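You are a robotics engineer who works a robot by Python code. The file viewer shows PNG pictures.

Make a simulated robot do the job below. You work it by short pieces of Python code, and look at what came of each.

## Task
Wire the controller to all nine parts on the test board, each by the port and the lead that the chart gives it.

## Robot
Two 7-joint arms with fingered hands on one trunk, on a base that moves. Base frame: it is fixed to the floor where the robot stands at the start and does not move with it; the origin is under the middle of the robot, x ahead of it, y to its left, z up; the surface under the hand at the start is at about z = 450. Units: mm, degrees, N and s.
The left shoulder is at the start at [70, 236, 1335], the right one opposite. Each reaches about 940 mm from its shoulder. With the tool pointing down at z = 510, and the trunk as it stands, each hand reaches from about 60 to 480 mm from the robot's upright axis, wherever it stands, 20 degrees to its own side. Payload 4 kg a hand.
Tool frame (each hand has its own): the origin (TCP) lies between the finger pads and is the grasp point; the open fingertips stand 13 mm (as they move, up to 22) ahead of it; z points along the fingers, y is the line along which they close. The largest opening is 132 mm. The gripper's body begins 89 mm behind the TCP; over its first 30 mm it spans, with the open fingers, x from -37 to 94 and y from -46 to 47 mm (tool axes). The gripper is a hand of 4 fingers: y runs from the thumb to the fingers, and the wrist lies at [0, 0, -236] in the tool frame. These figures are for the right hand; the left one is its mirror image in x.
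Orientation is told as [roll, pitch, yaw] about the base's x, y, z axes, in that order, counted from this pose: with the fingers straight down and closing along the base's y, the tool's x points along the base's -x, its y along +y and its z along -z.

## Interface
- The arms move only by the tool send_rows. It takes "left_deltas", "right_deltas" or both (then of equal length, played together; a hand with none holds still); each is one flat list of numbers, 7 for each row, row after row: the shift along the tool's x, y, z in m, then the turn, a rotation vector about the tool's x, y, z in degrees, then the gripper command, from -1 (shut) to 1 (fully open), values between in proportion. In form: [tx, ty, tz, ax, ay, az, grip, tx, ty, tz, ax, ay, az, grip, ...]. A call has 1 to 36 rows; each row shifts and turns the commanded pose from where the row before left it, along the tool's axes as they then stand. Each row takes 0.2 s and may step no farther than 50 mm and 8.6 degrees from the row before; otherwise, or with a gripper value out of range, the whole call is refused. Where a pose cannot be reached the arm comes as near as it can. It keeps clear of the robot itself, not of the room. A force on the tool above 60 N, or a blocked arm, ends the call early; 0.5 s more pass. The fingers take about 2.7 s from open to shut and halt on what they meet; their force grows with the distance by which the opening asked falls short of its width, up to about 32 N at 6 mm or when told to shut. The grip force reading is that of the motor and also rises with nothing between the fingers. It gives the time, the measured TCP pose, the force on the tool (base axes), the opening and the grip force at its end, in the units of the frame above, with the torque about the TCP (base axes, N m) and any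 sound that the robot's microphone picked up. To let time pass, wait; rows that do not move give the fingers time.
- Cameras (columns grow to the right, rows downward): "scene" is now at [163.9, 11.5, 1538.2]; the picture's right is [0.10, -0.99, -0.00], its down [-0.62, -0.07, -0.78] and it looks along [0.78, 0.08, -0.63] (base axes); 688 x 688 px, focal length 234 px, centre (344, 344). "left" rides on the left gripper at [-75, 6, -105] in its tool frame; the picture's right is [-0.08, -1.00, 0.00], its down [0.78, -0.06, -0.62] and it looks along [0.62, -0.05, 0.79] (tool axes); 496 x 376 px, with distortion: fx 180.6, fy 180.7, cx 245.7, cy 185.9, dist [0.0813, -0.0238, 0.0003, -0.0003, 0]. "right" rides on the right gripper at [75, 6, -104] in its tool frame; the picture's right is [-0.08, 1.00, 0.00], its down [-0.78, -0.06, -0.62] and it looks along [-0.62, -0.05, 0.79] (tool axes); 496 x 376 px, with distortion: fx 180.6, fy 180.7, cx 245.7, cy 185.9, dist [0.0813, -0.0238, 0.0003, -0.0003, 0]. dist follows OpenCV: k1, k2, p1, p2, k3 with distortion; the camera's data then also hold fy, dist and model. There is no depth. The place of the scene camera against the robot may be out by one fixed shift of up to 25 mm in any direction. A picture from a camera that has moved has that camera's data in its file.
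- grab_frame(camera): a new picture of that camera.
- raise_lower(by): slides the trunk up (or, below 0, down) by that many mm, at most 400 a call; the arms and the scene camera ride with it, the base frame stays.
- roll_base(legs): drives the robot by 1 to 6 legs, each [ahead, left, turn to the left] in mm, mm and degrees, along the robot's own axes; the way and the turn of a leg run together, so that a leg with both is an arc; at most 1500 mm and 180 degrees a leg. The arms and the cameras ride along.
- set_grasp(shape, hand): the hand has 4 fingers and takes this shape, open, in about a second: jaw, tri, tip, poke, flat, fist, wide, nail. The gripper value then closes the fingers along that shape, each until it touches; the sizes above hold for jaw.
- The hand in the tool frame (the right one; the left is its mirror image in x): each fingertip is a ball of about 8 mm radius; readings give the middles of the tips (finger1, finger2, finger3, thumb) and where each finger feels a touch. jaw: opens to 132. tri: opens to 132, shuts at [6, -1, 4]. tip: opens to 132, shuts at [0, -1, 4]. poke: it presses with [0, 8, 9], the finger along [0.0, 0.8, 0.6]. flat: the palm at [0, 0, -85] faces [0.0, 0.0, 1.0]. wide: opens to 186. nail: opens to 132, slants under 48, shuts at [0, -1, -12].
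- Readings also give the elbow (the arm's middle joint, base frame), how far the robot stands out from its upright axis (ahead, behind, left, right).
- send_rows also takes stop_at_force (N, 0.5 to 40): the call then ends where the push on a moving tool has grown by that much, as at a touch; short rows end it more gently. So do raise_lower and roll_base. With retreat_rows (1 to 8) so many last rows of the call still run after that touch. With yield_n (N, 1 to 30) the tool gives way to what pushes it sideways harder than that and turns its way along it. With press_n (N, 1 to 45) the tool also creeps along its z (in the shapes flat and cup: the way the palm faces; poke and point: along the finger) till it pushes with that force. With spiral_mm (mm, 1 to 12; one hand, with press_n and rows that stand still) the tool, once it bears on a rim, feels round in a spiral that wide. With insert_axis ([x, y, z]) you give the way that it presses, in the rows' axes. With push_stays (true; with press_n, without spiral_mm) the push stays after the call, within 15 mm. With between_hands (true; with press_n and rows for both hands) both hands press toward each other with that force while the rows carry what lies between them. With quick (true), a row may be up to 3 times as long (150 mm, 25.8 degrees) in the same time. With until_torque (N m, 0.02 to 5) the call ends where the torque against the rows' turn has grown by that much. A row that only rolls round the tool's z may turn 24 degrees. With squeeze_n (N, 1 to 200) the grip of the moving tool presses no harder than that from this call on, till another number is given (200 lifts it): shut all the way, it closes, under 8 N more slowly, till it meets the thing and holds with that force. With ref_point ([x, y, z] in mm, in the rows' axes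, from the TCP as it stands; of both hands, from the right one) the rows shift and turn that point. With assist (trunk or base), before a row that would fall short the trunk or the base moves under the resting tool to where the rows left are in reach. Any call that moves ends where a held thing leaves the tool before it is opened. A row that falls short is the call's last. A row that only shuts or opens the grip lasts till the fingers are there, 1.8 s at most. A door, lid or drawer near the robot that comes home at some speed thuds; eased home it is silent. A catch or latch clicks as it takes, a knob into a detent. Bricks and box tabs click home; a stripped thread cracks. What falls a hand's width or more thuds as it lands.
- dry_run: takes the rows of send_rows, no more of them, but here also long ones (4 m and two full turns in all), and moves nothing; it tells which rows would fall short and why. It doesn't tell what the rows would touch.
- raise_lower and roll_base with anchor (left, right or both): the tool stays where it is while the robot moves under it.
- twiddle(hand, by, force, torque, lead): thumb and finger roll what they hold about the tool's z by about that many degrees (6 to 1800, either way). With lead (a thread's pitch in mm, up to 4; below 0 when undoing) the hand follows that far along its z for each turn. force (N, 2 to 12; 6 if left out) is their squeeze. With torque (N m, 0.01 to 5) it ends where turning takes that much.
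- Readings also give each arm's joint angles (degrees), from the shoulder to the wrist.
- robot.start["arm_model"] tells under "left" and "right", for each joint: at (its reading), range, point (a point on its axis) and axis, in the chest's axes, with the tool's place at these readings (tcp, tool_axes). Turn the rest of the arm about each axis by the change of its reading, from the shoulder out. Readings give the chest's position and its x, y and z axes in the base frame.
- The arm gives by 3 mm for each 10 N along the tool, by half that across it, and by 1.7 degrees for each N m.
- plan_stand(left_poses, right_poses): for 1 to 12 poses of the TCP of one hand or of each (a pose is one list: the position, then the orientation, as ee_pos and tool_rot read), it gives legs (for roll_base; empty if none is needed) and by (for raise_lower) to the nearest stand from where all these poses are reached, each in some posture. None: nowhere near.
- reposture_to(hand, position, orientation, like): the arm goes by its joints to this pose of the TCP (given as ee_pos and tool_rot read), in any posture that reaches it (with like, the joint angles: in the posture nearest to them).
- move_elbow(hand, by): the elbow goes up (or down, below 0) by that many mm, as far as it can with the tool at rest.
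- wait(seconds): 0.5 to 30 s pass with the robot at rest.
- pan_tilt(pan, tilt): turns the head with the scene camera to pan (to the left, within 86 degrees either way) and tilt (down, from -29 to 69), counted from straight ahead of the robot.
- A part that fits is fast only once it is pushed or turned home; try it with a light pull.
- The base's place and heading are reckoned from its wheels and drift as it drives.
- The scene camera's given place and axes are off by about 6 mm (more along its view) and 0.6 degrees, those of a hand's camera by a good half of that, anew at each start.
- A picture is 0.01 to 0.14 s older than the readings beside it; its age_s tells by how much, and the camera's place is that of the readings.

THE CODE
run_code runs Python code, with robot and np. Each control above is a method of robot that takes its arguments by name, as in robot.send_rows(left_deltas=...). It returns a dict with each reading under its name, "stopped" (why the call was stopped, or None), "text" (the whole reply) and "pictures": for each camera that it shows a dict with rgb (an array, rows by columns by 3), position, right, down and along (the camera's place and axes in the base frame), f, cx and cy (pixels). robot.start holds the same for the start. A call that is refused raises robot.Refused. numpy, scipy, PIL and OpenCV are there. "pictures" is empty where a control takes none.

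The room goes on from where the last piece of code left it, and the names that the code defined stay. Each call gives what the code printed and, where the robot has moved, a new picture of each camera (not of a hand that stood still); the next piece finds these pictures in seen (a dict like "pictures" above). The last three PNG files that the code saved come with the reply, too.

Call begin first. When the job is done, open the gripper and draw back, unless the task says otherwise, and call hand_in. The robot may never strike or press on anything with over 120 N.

Request:
begin()

```text
The code runs in /workdir/runs/start0.
time: 0.0
left_ee_pos: [379.2, 161.1, 1271.1]
left_tool_rot: [0.0, 0.1, 0.1]
left_ft_force: [0.4, 0.1, -1.0]
left_ft_torque: [-0.01, 0.0, 0.02]
left_grip_width: 131.8
left_finger_force: 0.2
left_shape: jaw
left_fingertips: [[-23.1, 73.8, 5.2], [0.0, 74.0, 4.8], [23.5, 74.1, 5.0], [-1.0, -76.2, 4.2]]
left_joint angles: [143.0, 38.9, -102.8, 125.9, -83.6, 45.3, -95.0]
left_elbow: [247.9, 430.8, 1564.3]
right_ee_pos: [474.2, -217.3, 1289.6]
right_tool_rot: [0.0, 0.1, -0.1]
right_ft_force: [0.1, 0.4, -0.3]
right_ft_torque: [0.01, -0.02, -0.02]
right_grip_width: 132.0
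right_finger_force: 0.2
right_shape: jaw
right_fingertips: [[23.0, 73.8, 5.0], [-0.2, 74.2, 5.4], [-23.0, 73.0, 5.8], [0.2, -74.9, 4.0]]
right_joint angles: [-30.9, 146.4, 55.9, 105.7, -82.3, 45.7, 60.3]
right_elbow: [241.5, -405.8, 1585.4]
trunk travel left (down, up): [-814.0, 126.0]
robot x, y, heading: [-2.0, -0.7, 0.0]
stands out: [528.0, 288.0, 502.0, 486.0]
chest position: [3.8, -0.1, 1334.1]
chest axes: [[1.0, 0.0, -0.0029], [0.0, 1.0, 0.0], [0.0029, 0.0, 1.0]]
head pan, tilt: [6.0, 38.5]
at 0 s; pictures: scene, right, left
```

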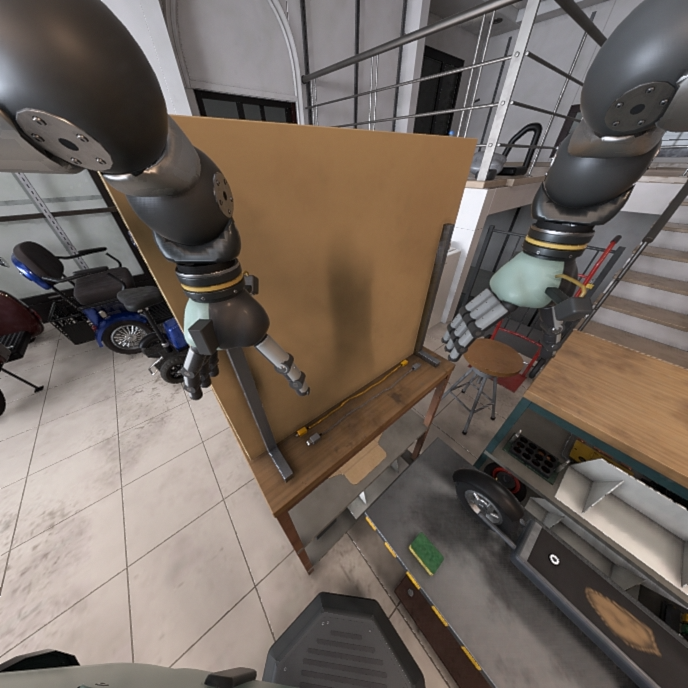

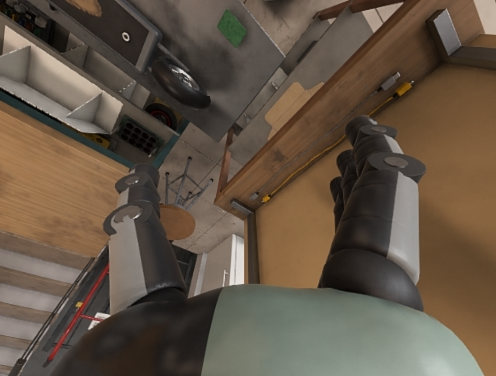

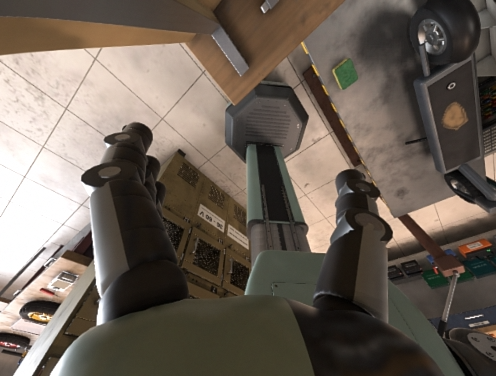

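```python
import numpy as np, cv2, json
from PIL import Image
print(robot.start.keys())
print(robot.start['text'])
print(robot.start['arm_model'])
for k,p in robot.start['pictures'].items():
    print(k,{a:(b if a!='rgb' else b.shape) for a,b in p.items()})
def save(p,name,box=None,s=2):
    im=Image.fromarray(p['rgb'] if isinstance(p,dict) else p)
    if box: im=im.crop(box)
    im=im.resize((int(im.width*s),int(im.height*s)),Image.LANCZOS)
    im.save(name)
save(robot.start['pictures']['scene'],'a.png',(200,200,500,560),3.5)
print([m for m in dir(robot) if not m.startswith('_')])
```

```text
dict_keys(['stopped', 'text', 'time', 'left_ee_pos', 'left_tool_rot', 'left_ft_force', 'left_ft_torque', 'left_grip_width', 'left_finger_force', 'left_shape', 'left_fingertips', 'left_joint angles', 'left_elbow', 'right_ee_pos', 'right_tool_rot', 'right_ft_force', 'right_ft_torque', 'right_grip_width', 'right_finger_force', 'right_shape', 'right_fingertips', 'right_joint angles', 'right_elbow', 'trunk travel left (down, up)', 'robot x, y, heading', 'stands out', 'chest position', 'chest axes', 'head pan, tilt', 'pictures', 'arm_model'])
time: 0.0
left_ee_pos: [379.2, 161.1, 1271.1]
left_tool_rot: [0.0, 0.1, 0.1]
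left_ft_force: [0.4, 0.1, -1.0]
left_ft_torque: [-0.01, 0.0, 0.02]
left_grip_width: 131.8
left_finger_force: 0.2
left_shape: jaw
left_fingertips: [[-23.1, 73.8, 5.2], [0.0, 74.0, 4.8], [23.5, 74.1, 5.0], [-1.0, -76.2, 4.2]]
left_joint angles: [143.0, 38.9, -102.8, 125.9, -83.6, 45.3, -95.0]
left_elbow: [247.9, 430.8, 1564.3]
right_ee_pos: [474.2, -217.3, 1289.6]
right_tool_rot: [0.0, 0.1, -0.1]
right_ft_force: [0.1, 0.4, -0.3]
right_ft_torque: [0.01, -0.02, -0.02]
right_grip_width: 132.0
right_finger_force: 0.2
right_shape: jaw
right_fingertips: [[23.0, 73.8, 5.0], [-0.2, 74.2, 5.4], [-23.0, 73.0, 5.8], [0.2, -74.9, 4.0]]
right_joint angles: [-30.9, 146.4, 55.9, 105.7, -82.3, 45.7, 60.3]
right_elbow: [241.5, -405.8, 1585.4]
trunk travel left (down, up): [-814.0, 126.0]
robot x, y, heading: [-2.0, -0.7, 0.0]
stands out: [528.0, 288.0, 502.0, 486.0]
chest position: [3.8, -0.1, 1334.1]
chest axes: [[1.0, 0.0, -0.0029], [0.0, 1.0, 0.0], [0.0029, 0.0, 1.0]]
head pan, tilt: [6.0, 38.5]
{'left': {'at': [143.02, 38.85, -102.83, 125.92, -83.63, 45.29, -95.02], 'range': [[-66.0, 170.0], [-23.0, 147.0], [-147.0, 147.0], [2.0, 144.0], [-84.0, 84.0], [-115.0, 115.0], [-172.0, 172.0]], 'point': [[66.1, 162.3, 0.5], [66.1, 235.5, 0.5], [114.8, 300.9, 65.4], [245.3, 429.6, 228.2], [314.0, 156.2, 229.1], [369.8, 161.1, 174.2], [370.1, 161.1, 119.2]], 'axis': [[0.0, -1.0, 0.0], [-0.8006, 0.0, 0.5992], [-0.4667, -0.6273, -0.6235], [0.6972, 0.1729, -0.6957], [-0.6972, -0.0625, -0.7142], [-0.0885, 0.9961, -0.0008], [-0.005, 0.0003, 1.0]], 'slides': [False, False, False, False, False, False, False], 'tcp': [371.0, 161.0, -62.2], 'tool_axes': [[-1.0, -0.0011, -0.005], [-0.001, 1.0, -0.0003], [0.005, -0.0003, -1.0]]}, 'right': {'at': [-30.92, 146.41, 55.89, 105.69, -82.29, 45.68, 60.34], 'range':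 [[-66.0, 170.0], [-23.0, 147.0], [-147.0, 147.0], [2.0, 144.0], [-84.0, 84.0], [-115.0, 115.0], [-172.0, 172.0]], 'point': [[66.1, -162.2, 0.5], [66.1, -235.5, 0.5], [110.5, -293.1, 75.1], [236.6, -406.0, 252.5], [416.4, -188.9, 249.6], [465.5, -216.7, 195.0], [465.7, -216.7, 140.0]], 'axis': [[0.0, -1.0, 0.0], [-0.8594, 0.0, 0.5114], [0.426, -0.5533, 0.7159], [-0.5529, 0.4671, 0.69], [0.6037, -0.3462, 0.7181], [0.4949, 0.8689, 0.0028], [0.0046, 0.0006, -1.0]], 'slides': [False, False, False, False, False, False, False], 'tcp': [466.6, -216.6, -41.3], 'tool_axes': [[-1.0, 0.0001, -0.0046], [0.0001, 1.0, 0.0006], [0.0046, 0.0006, -1.0]]}}
scene {'position': array([ 163.9,   11.5, 1538.2]), 'right': array([ 1.049e-01, -9.945e-01, -3.000e-04]), 'down': array([-0.6217, -0.0653, -0.7805]), 'along': array([ 0.7762,  0.0821, -0.6252]), 'f': 234.1, 'cx': 344.0, 'cy': 344.0, 'age_s': 0.019, 'rgb': (688, 688, 3)}
right {'position': array([ 398.8, -210.9, 1394.2]), 'right': array([7.71e-02, 9.97e-01, 3.00e-04]), 'down': array([ 0.7858, -0.061 ,  0.6154]), 'along': array([ 0.6136, -0.0472, -0.7882]), 'f': 180.6, 'cx': 245.7, 'cy': 185.9, 'fy': 180.7, 'dist': array([ 0.0813, -0.0238,  0.0003, -0.0003,  0.    ]), 'model': 'radial', 'age_s': 0.031, 'rgb': (376, 496, 3)}
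left {'position': array([ 452.9,  167.1, 1374.6]), 'right': array([ 7.66e-02, -9.97e-01,  5.00e-04]), 'down': array([-0.7847, -0.0599,  0.6169]), 'along': array([-0.6151, -0.0477, -0.787 ]), 'f': 180.6, 'cx': 245.7, 'cy': 185.9, 'fy': 180.7, 'dist': array([ 0.0813, -0.0238,  0.0003, -0.0003,  0.    ]), 'model': 'radial', 'age_s': 0.019, 'rgb': (376, 496, 3)}
['Refused', 'start']
at 0 s; pictures: a.png
```

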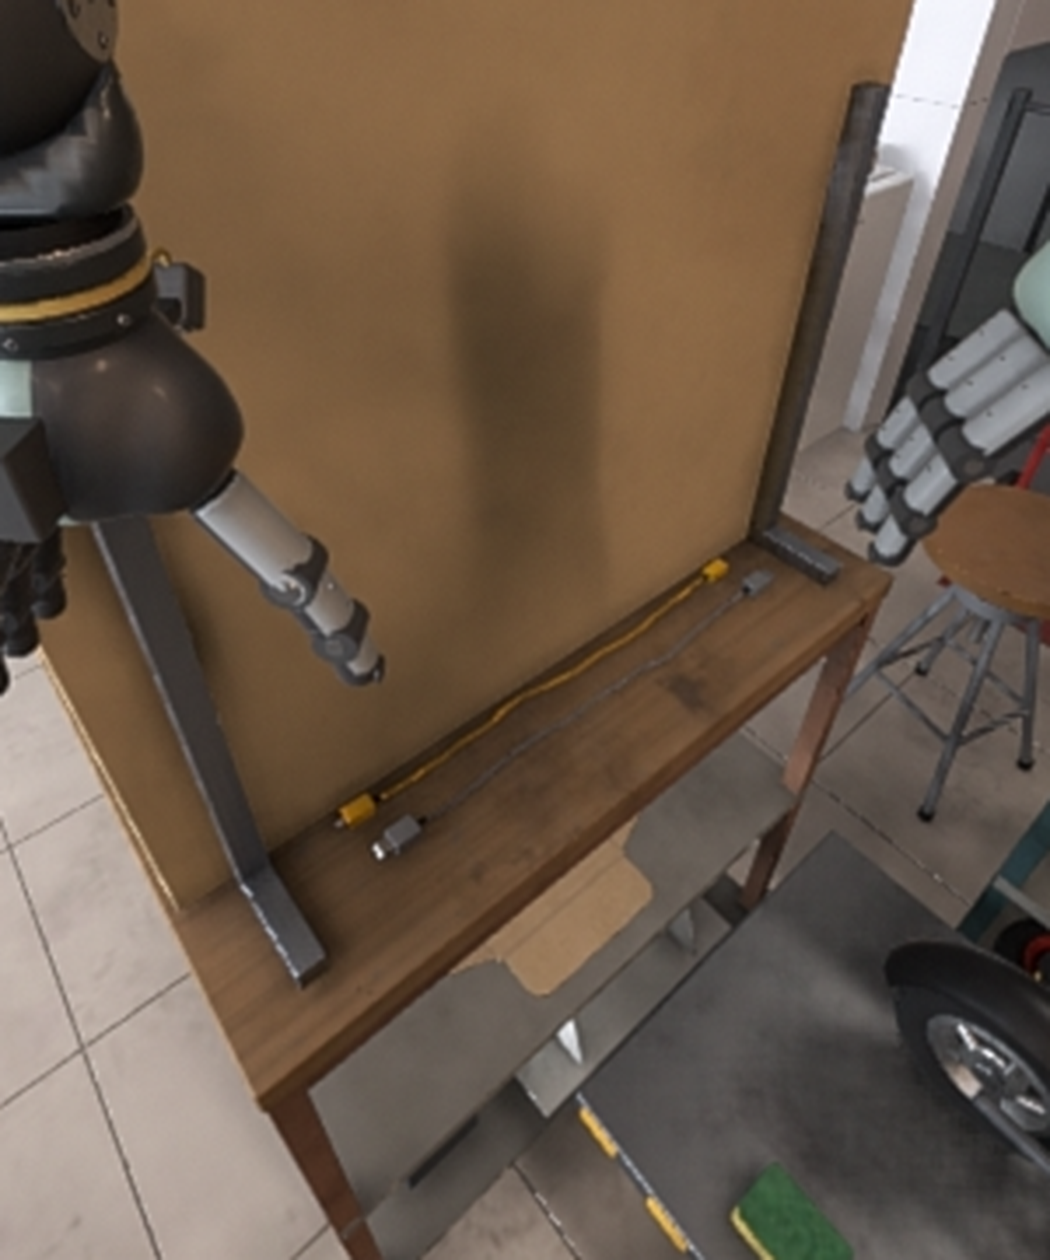

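```python
views=[]
for pan,tilt in [(70,30),(-70,30),(0,10)]:
    r=robot.pan_tilt(pan=pan,tilt=tilt)
    print(r['pictures'].keys(), r['head pan, tilt'], r['time'])
    p=r['pictures'].get('scene') or robot.grab_frame(camera='scene')['pictures']['scene']
    views.append(p)
    save(p,f'v{len(views)}.png',s=1.5)
```

```text
dict_keys([]) [70.0, 30.0] 1.7
dict_keys([]) [-70.1, 30.0] 4.4
dict_keys([]) [0.0, 10.0] 6.2
at 6 s; pictures: scene, v1.png, v2.png, v3.png
```

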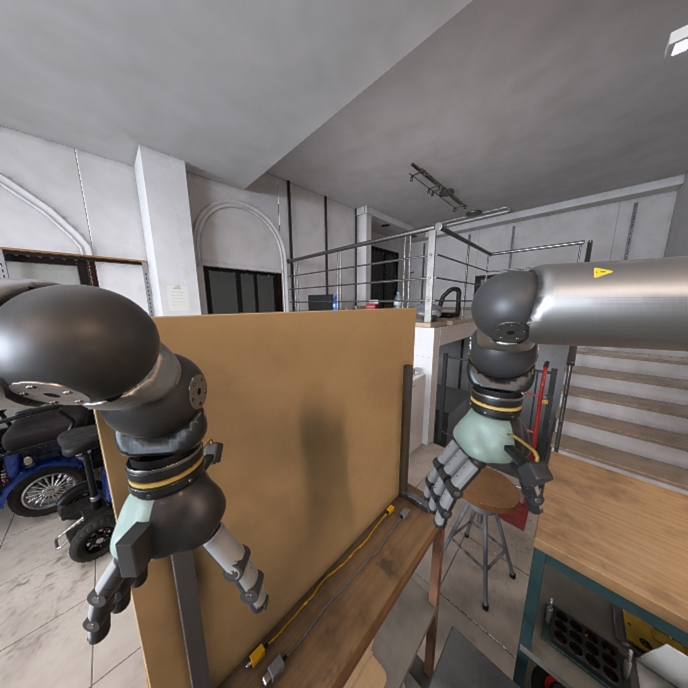

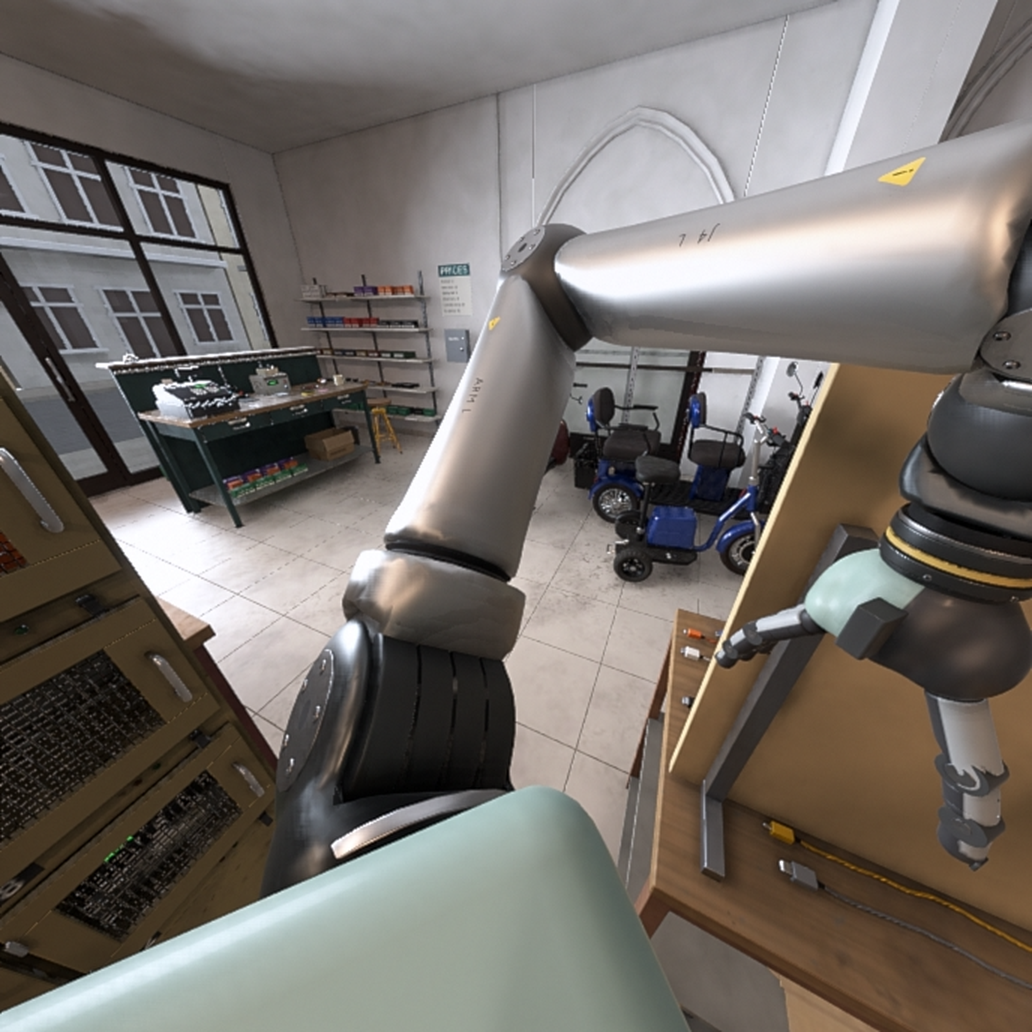

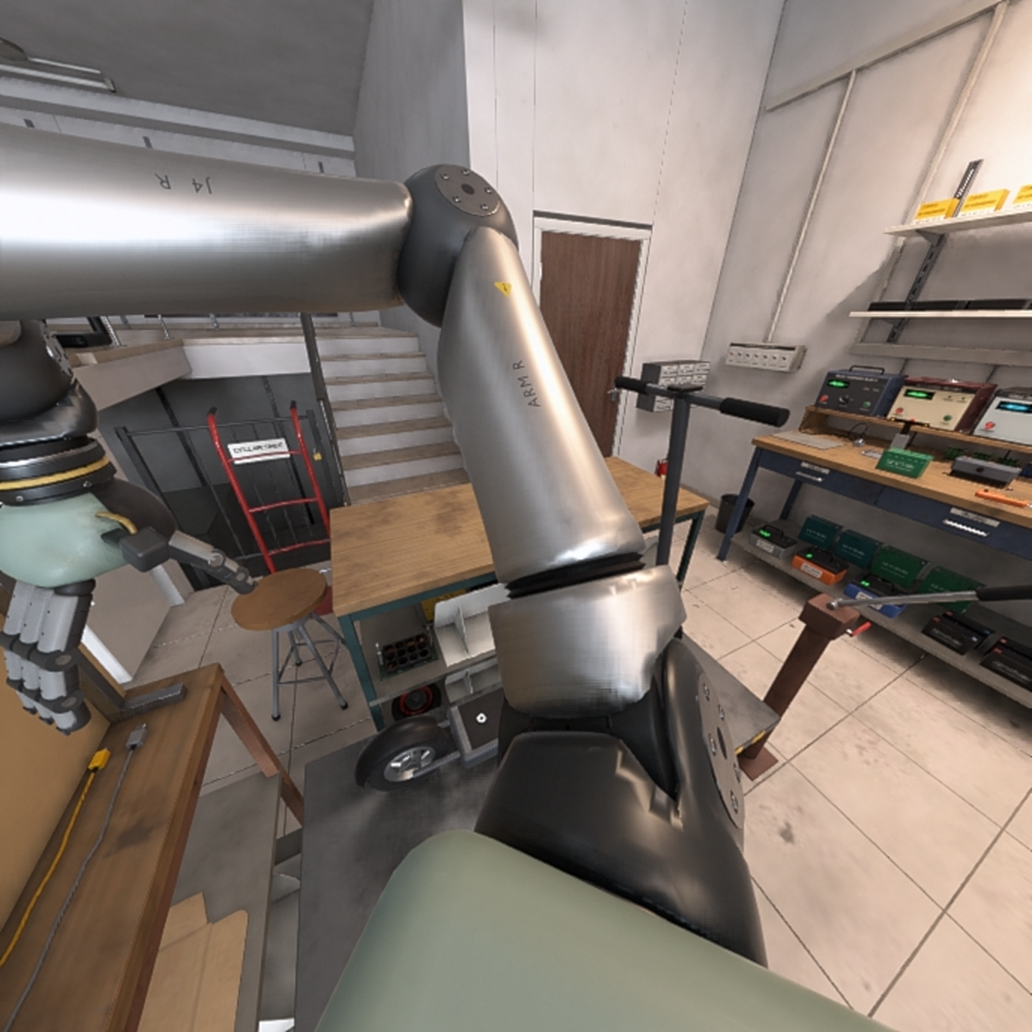

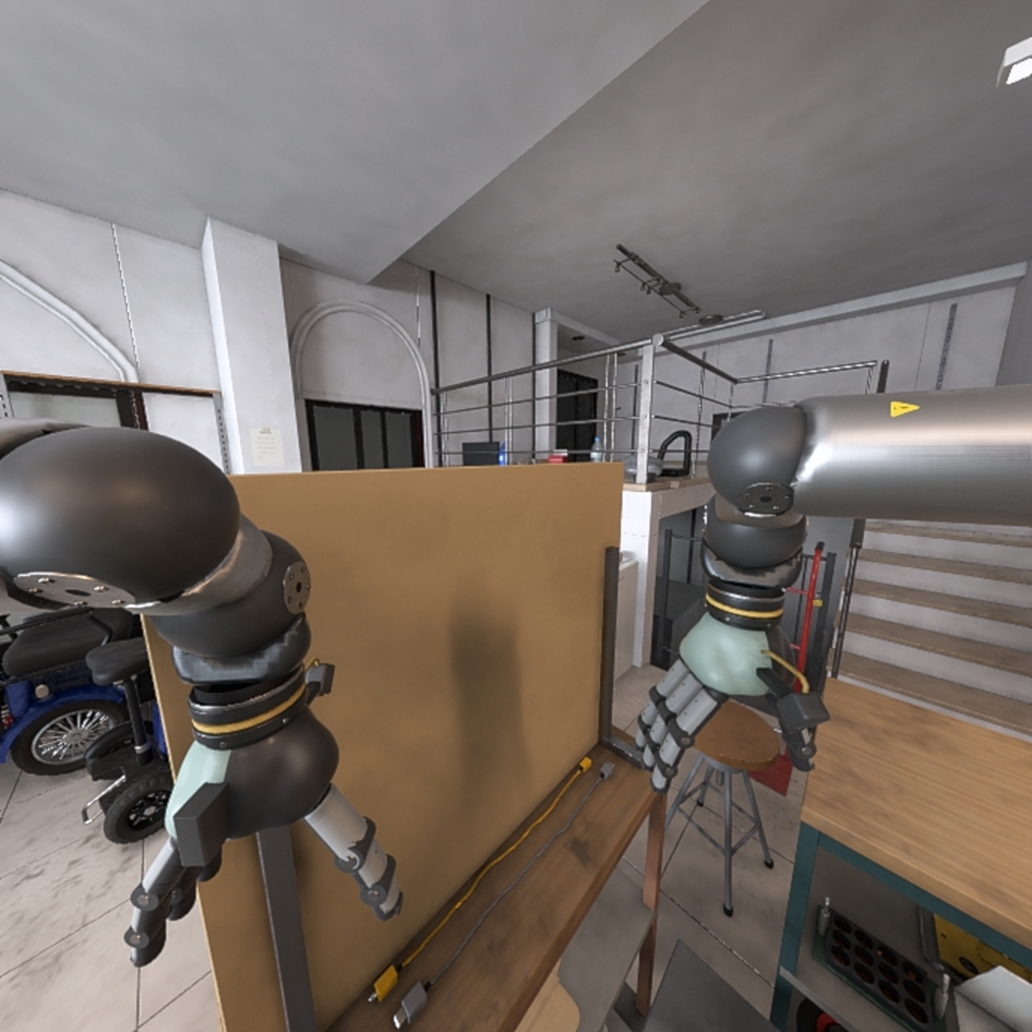

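```python
def ray(p,u,v):
    if 'dist' in p:
        K=np.array([[p['f'],0,p['cx']],[0,p['fy'],p['cy']],[0,0,1]])
        x,y=cv2.undistortPoints(np.array([[[u,v]]],float),K,np.array(p['dist'],float))[0,0]
    else:
        x,y=(u-p['cx'])/p['f'],(v-p['cy'])/p['f']
    d=np.array(p['along'])+x*np.array(p['right'])+y*np.array(p['down'])
    return np.array(p['position'],float),d/np.linalg.norm(d)
def onplane(p,u,v,n,c):
    o,d=ray(p,u,v); n=np.array(n,float)
    return o+d*((c-o@n)/(d@n))
def onz(p,u,v,z): return onplane(p,u,v,[0,0,1],z)
def proj(p,X):
    X=np.atleast_2d(np.array(X,float))-p['position']
    c=np.stack([X@p['right'],X@p['down'],X@p['along']],1)
    x,y=c[:,0]/c[:,2],c[:,1]/c[:,2]
    if 'dist' in p:
        k1,k2,p1,p2,k3=p['dist']; r2=x*x+y*y; k=1+k1*r2+k2*r2*r2
        x,y=x*k+2*p1*x*y+p2*(r2+2*x*x),y*k+p1*(r2+2*y*y)+2*p2*x*y
    return np.stack([p['cx']+p['f']*x,p['cy']+p.get('fy',p['f'])*y],1)
def tri(obs):
    A=np.zeros((3,3));b=np.zeros(3)
    for p,u,v in obs:
        o,d=ray(p,u,v);M=np.eye(3)-np.outer(d,d);A+=M;b+=M@o
    X=np.linalg.solve(A,b)
    return X,[np.round(proj(p,X)[0]-[u,v],1) for p,u,v in obs]
np.set_printoptions(precision=1,suppress=True,linewidth=160)
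s0=robot.start['pictures']['scene']
print('corner near',onz(s0,274,514,450),'far',onz(s0,454,365,450))
print('leg foot',onz(s0,311,573,0),onz(s0,413,458,0))
print('board corner bottom',onz(s0,252,461,450),onz(s0,416,352,450))
v=views[0]
print('front corner',onz(v,678/1.5,609/1.5,450),'back',onz(v,650/1.5,890/1.5,450),'board',onz(v,670/1.5,772/1.5,450))
for nm,uv in dict(scoot=(632,582),scoot2=(740,575),bench=(240,527),cab=(270,790)).items(): print(nm,onz(v,uv[0]/1.5,uv[1]/1.5,0))
print('side table',onz(v,214/1.5,632/1.5,750),onz(v,214/1.5,632/1.5,450))
# top-down floor mosaic
def topdown(ps,z,x0,x1,y0,y1,res):
    xs=np.arange(x1,x0,-res);ys=np.arange(y1,y0,-res)
    X,Y=np.meshgrid(xs,ys,indexing='ij');P=np.stack([X.ravel(),Y.ravel(),np.full(X.size,z)],1)
    out=np.zeros((X.size,3),np.uint8);best=np.full(X.size,-1.)
    for p in ps:
        uv=proj(p,P);d=P-p['position'];c=(d@p['along'])/np.linalg.norm(d,axis=1)
        H,W=p['rgb'].shape[:2]
        ok=(c>0.2)&(uv[:,0]>=0)&(uv[:,0]<W-1)&(uv[:,1]>=0)&(uv[:,1]<H-1)&(c>best)
        im=cv2.remap(p['rgb'],uv[:,0].reshape(X.shape).astype('f'),uv[:,1].reshape(X.shape).astype('f'),cv2.INTER_CUBIC).reshape(-1,3)
        out[ok]=im[ok];best[ok]=c[ok]
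    return out.reshape(X.shape+(3,))
im=topdown([s0]+views[:2],0,-1500,3000,-1500,3000,4.5).copy()
for g in range(-1500,3001,500):
    q=int((3000-g)/4.5);cv2.line(im,(0,q),(999,q),(255,0,0),1);cv2.line(im,(q,0),(q,999),(255,0,0),1)
    cv2.putText(im,f'x{g}',(2,q-2),0,.4,(255,255,0));cv2.putText(im,f'y{g}',(q+2,12),0,.4,(255,255,0))
save(im,'a.png',s=1)
save(robot.start['pictures']['left'],'b.png',s=2)
```

```text
corner near [431.7 314.7 450. ] far [1368.5 -600.5  450. ]
leg foot [333.7 187.    0. ] [ 935.6 -360.     0. ]
board corner bottom [618.7 483.5 450. ] [1477.9 -365.7  450. ]
front corner [1126.1  914.3  450. ] back [458.4 252.5 450. ] board [660.8 424.  450. ]
scoot [1435.2 1545.1    0. ]
scoot2 [2171.5 1351.5    0. ]
bench [-1235.2  3270.7     0. ]
cab [-566.4 1020.3    0. ]
side table [-491.6 1088.7  750. ] [-710.  1453.2  450. ]
at 6 s; pictures: a.png, b.png
```

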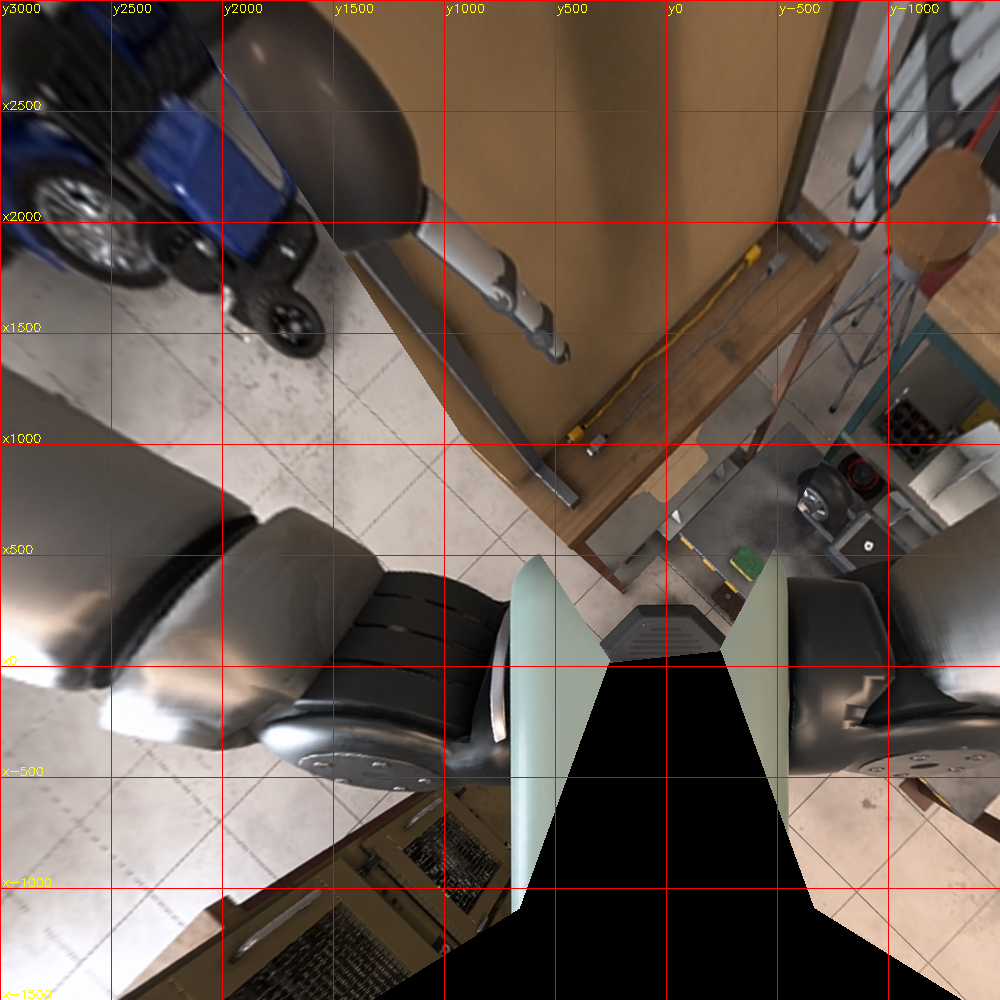

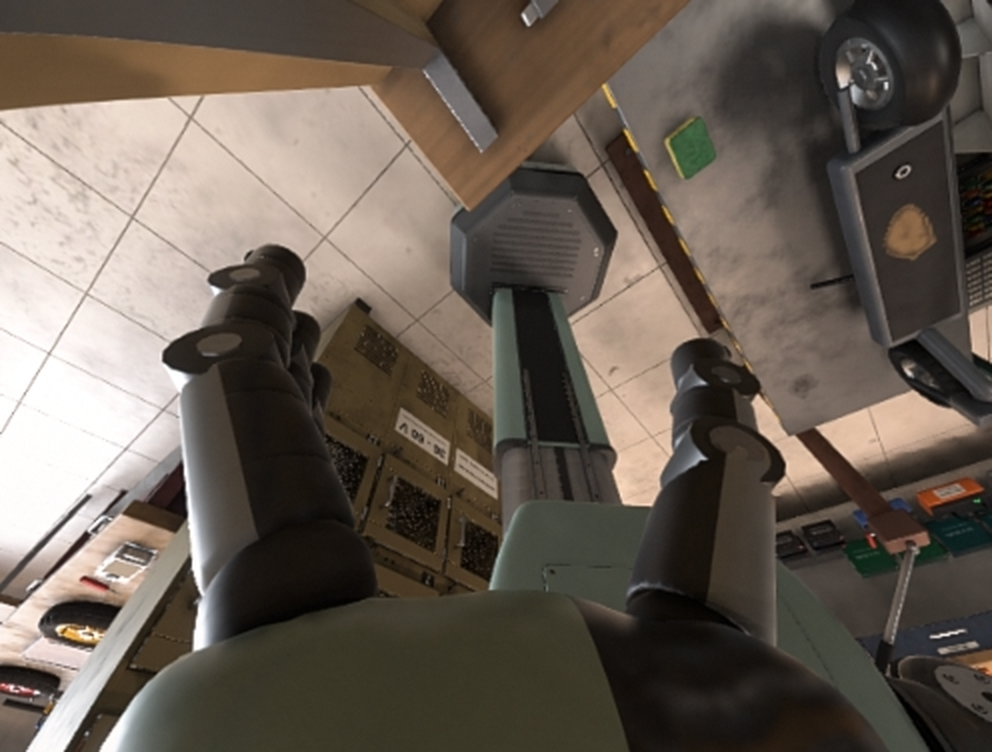

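```python
L0=robot.start['pictures']['left'];R0=robot.start['pictures']['right']
print('near corner',tri([(s0,274,514),(L0,235,104.5)]))
print('far back corner',tri([(s0,454,365),(R0,214,201)]))
print('board corner',tri([(s0,252,461),(L0,186,43)]))
for z in (800,850):
    print(z,'near',onz(s0,274,514,z),'far',onz(s0,454,365,z),'front corner',onz(v,678/1.5,609/1.5,z),'board',onz(v,670/1.5,772/1.5,z))
print('cab foot',onz(L0,180,149.5,0),onz(L0,247,200,0))
print('lift',onz(L0,303,42,0),onz(L0,306,70,0),onz(L0,360,165,0))
im=topdown([L0],0,-1500,1500,-1500,2000,3.5).copy()
for g in range(-1500,3001,500):
    q=int((1500-g)/3.5);cv2.line(im,(0,q),(999,q),(255,0,0),1);cv2.putText(im,f'x{g}',(2,q-2),0,.4,(255,255,0))
    q=int((2000-g)/3.5);cv2.line(im,(q,0),(q,999),(255,0,0),1);cv2.putText(im,f'y{g}',(q+2,12),0,.4,(255,255,0))
save(im,'a.png',s=1)
```

```text
near corner (array([326. , 188.4, 887.3]), [array([ 2.1, -0.7]), array([-1.7,  0.8])])
far back corner (array([ 881.4, -364.9,  875.8]), [array([2. , 2.8]), array([2.1, 2.6])])
board corner (array([434.9, 289.9, 891.2]), [array([ 0.9, -0.1]), array([-1. ,  0.4])])
800 near [345.6 217.2 800. ] far [ 981.  -403.7  800. ] front corner [799.5 659.7 800. ] board [481.5 324.6 800. ]
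850 near [333.3 203.2 850. ] far [ 925.7 -375.5  850. ] front corner [752.8 623.3 850. ] board [455.9 310.4 850. ]
cab foot [-282.1  653.8    0. ] [-804.2   56.3    0. ]
lift [ 460.8 -166.6    0. ] [ 331.6 -223.9    0. ] [-317.  -884.5    0. ]
at 6 s; pictures: a.png
```

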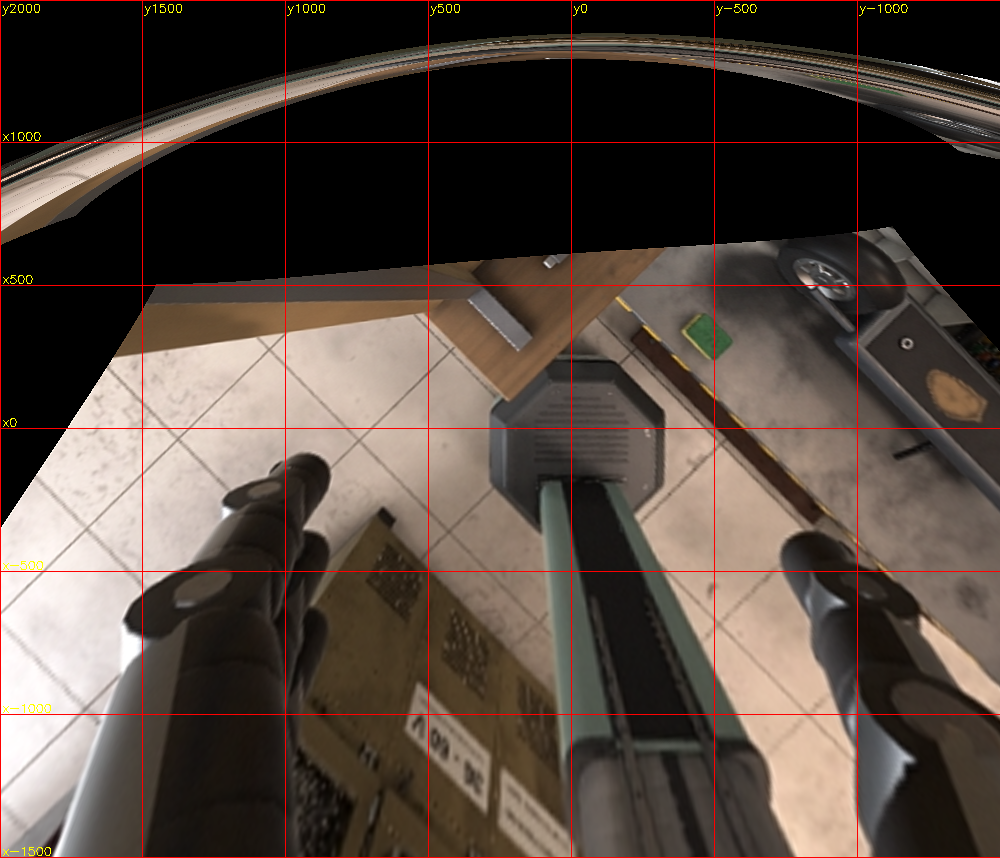

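```python
import time
from scipy.spatial.transform import Rotation as Rot
from scipy.optimize import least_squares
AM=robot.start['arm_model']
R0m=np.diag([-1.,1,-1])
def rpy2R(r): return Rot.from_euler('xyz',r,degrees=True).as_matrix()@R0m
def R2rpy(R): return Rot.from_matrix(R@R0m.T).as_euler('xyz',degrees=True)
def fk(h,q,pts=False):
    m=AM[h];R=np.eye(3);t=np.zeros(3);P=[];A=[]
    for i in range(7):
        ax=np.array(m['axis'][i]);ax=ax/np.linalg.norm(ax);pt=np.array(m['point'][i])
        P.append(R@pt+t);A.append(R@ax)
        Ri=Rot.from_rotvec(ax*np.radians(q[i]-m['at'][i])).as_matrix()
        t=R@(pt-Ri@pt)+t;R=R@Ri
    p=R@np.array(m['tcp'])+t;Rt=R@np.array(m['tool_axes']).T
    return (p,Rt,np.array(P),np.array(A)) if pts else (p,Rt)
np.set_printoptions(precision=2)
for h in ('left','right'):
    p,Rt,P,A=fk(h,[0]*7,True);print(h,p,'\n',Rt,'\n',np.hstack([P,A]))
for q in ([0,0,0,90,0,0,0],[-20,0,0,130,0,0,0],[0,0,0,140,0,0,0]):
    p,Rt,P,A=fk('right',q,True);print(q,p,R2rpy(Rt),'\n',Rt,'\n',P)
```

```text
left [  68.55  235.65 -941.82] 
 [[-0.  1.  0.]
 [ 1.  0.  0.]
 [ 0.  0. -1.]] 
 [[  66.1   162.3     0.5     0.     -1.      0.  ]
 [  66.1   235.5     0.5     1.      0.      0.  ]
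 [  66.3   235.54 -103.72   -0.      0.      1.  ]
 [  98.35  235.58 -346.76    0.     -1.     -0.  ]
 [  67.71  235.59 -626.99    1.      0.      0.  ]
 [  67.94  235.62 -705.42    0.     -1.     -0.  ]
 [  68.07  235.62 -760.42   -0.     -0.      1.  ]]
right [  68.84 -235.49 -941.83] 
 [[ 0.  1.  0.]
 [ 1. -0.  0.]
 [ 0.  0. -1.]] 
 [[  66.1  -162.2     0.5     0.     -1.      0.  ]
 [  66.1  -235.5     0.5    -1.      0.     -0.  ]
 [  66.41 -235.55 -103.68    0.      0.     -1.  ]
 [  98.51 -235.5  -346.76   -0.     -1.     -0.  ]
 [  67.98 -235.49 -627.01   -1.      0.     -0.  ]
 [  68.14 -235.48 -705.52   -0.     -1.      0.  ]
 [  68.33 -235.42 -760.52    0.      0.     -1.  ]]
[0, 0, 0, 90, 0, 0, 0] [ 693.57 -235.53 -376.43] [ 90.17   0.   -90.  ] 
 [[ 0. -0.  1.]
 [ 1. -0. -0.]
 [-0.  1.  0.]] 
 [[  66.1  -162.2     0.5 ]
 [  66.1  -235.5     0.5 ]
 [  66.41 -235.55 -103.68]
 [  98.51 -235.5  -346.76]
 [ 378.75 -235.51 -377.29]
 [ 457.27 -235.5  -377.13]
 [ 512.27 -235.45 -376.94]]
[-20, 0, 0, 130, 0, 0, 0] [ 547.1  -235.53 -161.26] [110.17  -0.   -90.  ] 
 [[ 0.   -0.34  0.94]
 [ 1.    0.   -0.  ]
 [-0.    0.94  0.34]] 
 [[  66.1  -162.2     0.5 ]
 [  66.1  -235.5     0.5 ]
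 [  30.75 -235.55  -97.51]
 [ -22.22 -235.5  -336.9 ]
 [ 251.57 -235.51 -269.74]
 [ 325.29 -235.5  -242.74]
 [ 376.91 -235.45 -223.75]]
[0, 0, 0, 140, 0, 0, 0] [ 503.73 -235.53   90.01] [140.17   0.   -90.  ] 
 [[ 0.   -0.77  0.64]
 [ 1.    0.   -0.  ]
 [ 0.    0.64  0.77]] 
 [[  66.1  -162.2     0.5 ]
 [  66.1  -235.5     0.5 ]
 [  66.41 -235.55 -103.68]
 [  98.51 -235.5  -346.76]
 [ 302.03 -235.51 -151.71]
 [ 352.38 -235.5   -91.46]
 [ 387.59 -235.45  -49.2 ]]
at 6 s; pictures: none, as the robot has not moved
```

```python
S={}
def upd(r):
    for k,x in r.items():
        if k not in('pictures',): S[k]=x
    return r
def show(r=None,keys=('time','robot x, y, heading','stands out','stopped')):
    r=r or S
    print({k:r.get(k) for k in keys})
def grab(c): return robot.grab_frame(camera=c)['pictures'][c]
r=upd(robot.pan_tilt(pan=20,tilt=55))
r=upd(robot.roll_base(legs=[[-210,-70,0]]));print(r['text'])
for q in ([-20,0,0,140,0,80,0],[-25,0,0,140,0,-90,0],[-10,0,0,140,0,40,0],[-30,0,0,125,0,-95,0],[-30,0,0,125,60,0,0],[-30,0,0,125,-60,0,0]):
    p,Rt,P,A=fk('right',q,True);print(q,p,R2rpy(Rt),'z',Rt[:,2],'x',Rt[:,0],'elbow',P[3],'wrist',P[5])
```

```text
time: 10.0
left_ee_pos: [166.1, 91.9, 1269.3]
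left_tool_rot: [0.0, 0.1, 0.2]
left_ft_force: [-0.2, -0.4, 1.0]
left_ft_torque: [0.01, 0.0, -0.01]
left_grip_width: 131.8
left_finger_force: 0.1
left_shape: jaw
left_fingertips: [[-23.1, 73.8, 5.2], [0.0, 74.0, 4.8], [23.5, 74.1, 5.0], [-1.0, -76.2, 4.2]]
left_joint angles: [143.0, 38.8, -102.8, 125.9, -83.6, 45.3, -95.0]
left_elbow: [37.2, 362.9, 1557.3]
right_ee_pos: [261.8, -285.1, 1289.7]
right_tool_rot: [0.1, -0.1, 0.1]
right_ft_force: [0.7, -1.2, 0.5]
right_ft_torque: [0.03, 0.0, 0.02]
right_grip_width: 132.0
right_finger_force: 0.1
right_shape: jaw
right_fingertips: [[23.0, 73.8, 5.0], [-0.2, 74.2, 5.4], [-23.0, 73.0, 5.8], [0.2, -74.9, 4.0]]
right_joint angles: [-30.9, 146.4, 55.8, 105.6, -82.3, 45.7, 60.3]
right_elbow: [32.3, -471.6, 1585.8]
trunk travel left (down, up): [-814.0, 126.0]
robot x, y, heading: [-208.2, -70.3, 0.1]
stands out: [527.0, 288.0, 501.0, 487.0]
chest position: [-208.0, -68.6, 1335.4]
chest axes: [[1.0, 0.0029, -0.0015], [-0.0029, 1.0, 0.0004], [0.0015, -0.0004, 1.0]]
head pan, tilt: [20.0, 55.0]
[-20, 0, 0, 140, 0, 80, 0] [ 222.18 -235.5    37.99] [-159.83   -0.    -90.  ] z [-0.34  0.    0.94] x [ 0.  1. -0.] elbow [ -22.22 -235.5  -336.9 ] wrist [ 303.66 -235.5  -183.82]
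[-25, 0, 0, 140, 0, -90, 0] [ 387.19 -235.53 -417.69] [ 25.17  -0.   -90.01] z [ 0.43 -0.   -0.91] x [ 0.  1. -0.] elbow [ -51.29 -235.5  -327.92] wrist [ 286.69 -235.5  -203.83]
[-10, 0, 0, 140, 0, 40, 0] [ 372.4  -235.51   93.06] [170.17  -0.   -90.  ] z [ 0.17 -0.    0.99] x [ 0.  1. -0.] elbow [  37.71 -235.5  -347.12] wrist [ 332.06 -235.5  -139.77]
[-30, 0, 0, 125, 0, -95, 0] [ 281.28 -235.52 -551.73] [  0.17  -0.   -90.  ] z [ 0. -0. -1.] x [ 0.  1. -0.] elbow [ -79.47 -235.5  -316.44] wrist [ 280.58 -235.5  -315.43]
[-30, 0, 0, 125, 60, 0, 0] [ 359.12 -508.16 -308.28] [  92.59    4.46 -149.9 ] z [ 0.5  -0.87  0.05] x [0.86 0.5  0.08] elbow [ -79.47 -235.5  -316.44] wrist [ 241.48 -303.5  -318.96]
[-30, 0, 0, 125, -60, 0, 0] [ 359.16   37.12 -308.29] [ 92.59  -4.47 -30.1 ] z [0.5  0.87 0.05] x [-0.86  0.5  -0.08] elbow [ -79.47 -235.5  -316.44] wrist [ 241.47 -167.51 -318.96]
at 10 s; pictures: scene, right, left
```

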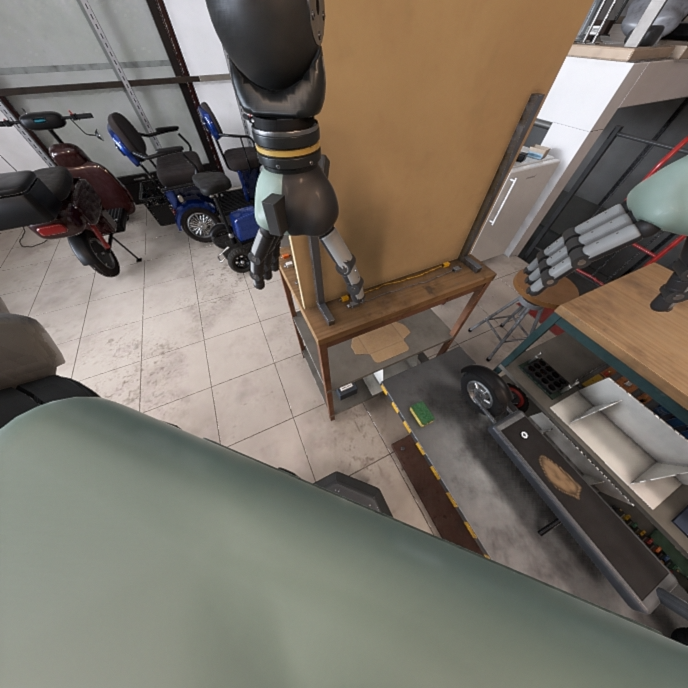

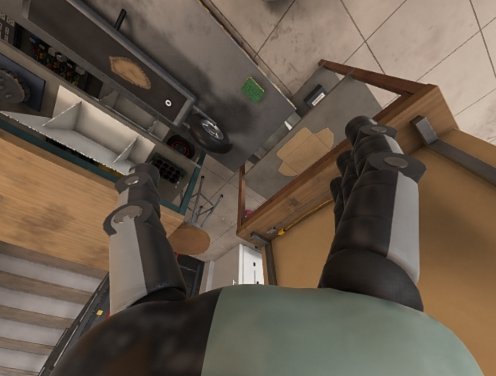

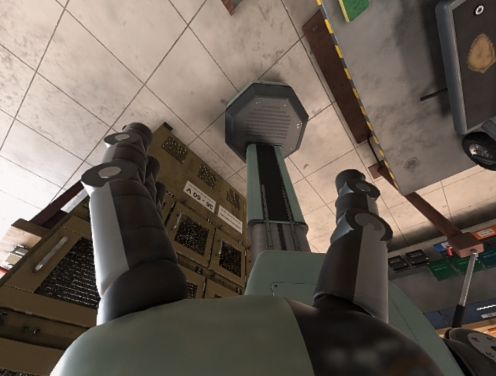

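```python
def chest():
    return np.array(S['chest position']),np.array(S['chest axes']).T
def fkw(h,q):
    c,C=chest();p,R=fk(h,q);return c+C@p,C@R
def goq(h,q):
    p,R=fkw(h,q)
    r=upd(robot.reposture_to(hand=h,position=[float(x) for x in p],orientation=[float(x) for x in R2rpy(R)],like=[float(x) for x in q]))
    print(h,r['stopped'],r[h+'_ee_pos'],r[h+'_joint angles'],r['stands out'])
    return r
QT=[-15,3,0,135,-8,-75,0]
for h in('left','right'):
    q0=np.array(S[h+'_joint angles'])
    for t in np.linspace(0,1,6):
        p,Rt,P,A=fk(h,q0+(np.array(QT)-q0)*t,True);print(h,p.round(),P[3].round(),P[5].round())
try:
    goq('left',QT)
except robot.Refused as e: print('refused',e)
```

```text
left [371. 161. -62.] [245. 429. 228.] [370. 161. 174.]
left [ 371.  -20. -131.] [355. 391. 119.] [370.  74.  86.]
left [ 336. -175.  -71.] [391. 354. -42.] [349.  33.  40.]
left [ 426. -175.   30.] [ 334.  319. -206.] [356.  50.  11.]
left [578.  -2. -69.] [ 193.  286. -320.] [377. 123. -64.]
left [ 499.  229. -358.] [   8.  254. -343.] [ 332.  231. -191.]
right [ 467. -217.  -41.] [ 237. -406.  252.] [ 466. -217.  195.]
right [ 538. -337.  -96.] [ 170. -533.  151.] [ 451. -384.  119.]
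right [ 568. -404. -174.] [  95. -583.    0.] [ 407. -462.  -11.]
right [ 568. -414. -255.] [  35. -543. -161.] [ 365. -438. -137.]
right [ 542. -359. -327.] [   5. -423. -287.] [ 341. -342. -204.]
right [ 500. -228. -358.] [   8. -254. -343.] [ 333. -231. -191.]
left None [289.1, 161.7, 976.9] [-15.7, 1.1, 2.0, 135.9, -11.5, -74.8, 0.7] [571.0, 288.0, 295.0, 487.0]
at 17 s; pictures: scene, left
```

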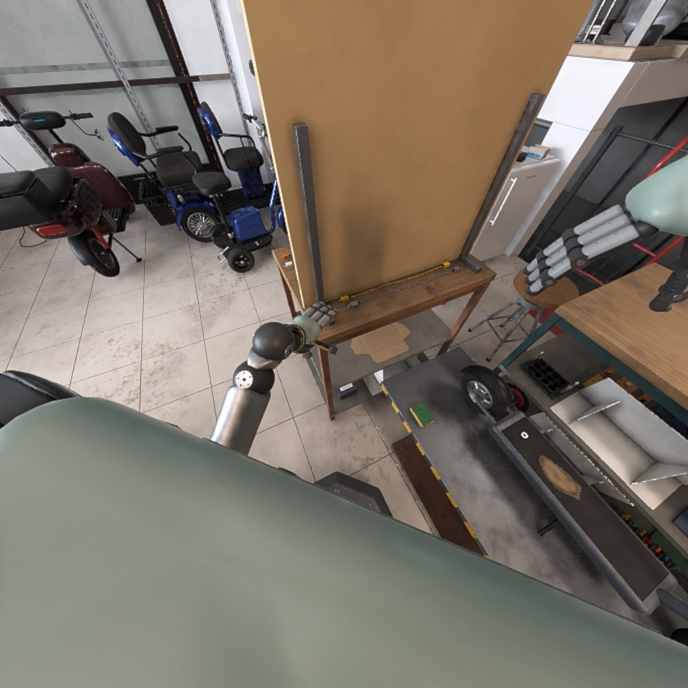

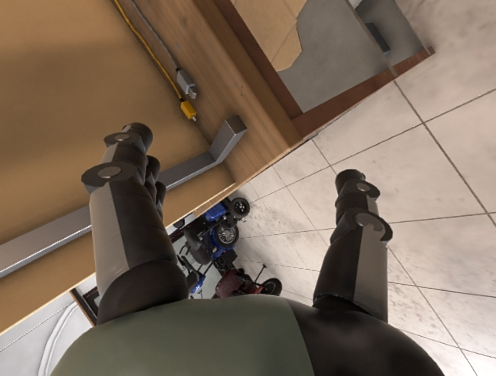

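```python
r=upd(robot.raise_lower(by=100));show()
goq('right',QT)
r=upd(robot.pan_tilt(pan=60,tilt=40))
pA=grab('scene');save(pA,'a.png',s=1.5)
r=upd(robot.pan_tilt(pan=85,tilt=40))
pB=grab('scene');save(pB,'b.png',s=1.5)
```

```text
{'time': 19.3, 'robot x, y, heading': [-207.9, -70.2, 0.1], 'stands out': [571.0, 288.0, 300.0, 487.0], 'stopped': None}
right None [294.3, -297.3, 1075.7] [-15.1, 2.9, 0.7, 135.3, -10.1, -75.0, 1.8] [573.0, 288.0, 298.0, 304.0]
at 29 s; pictures: scene, right, left, a.png, b.png
```

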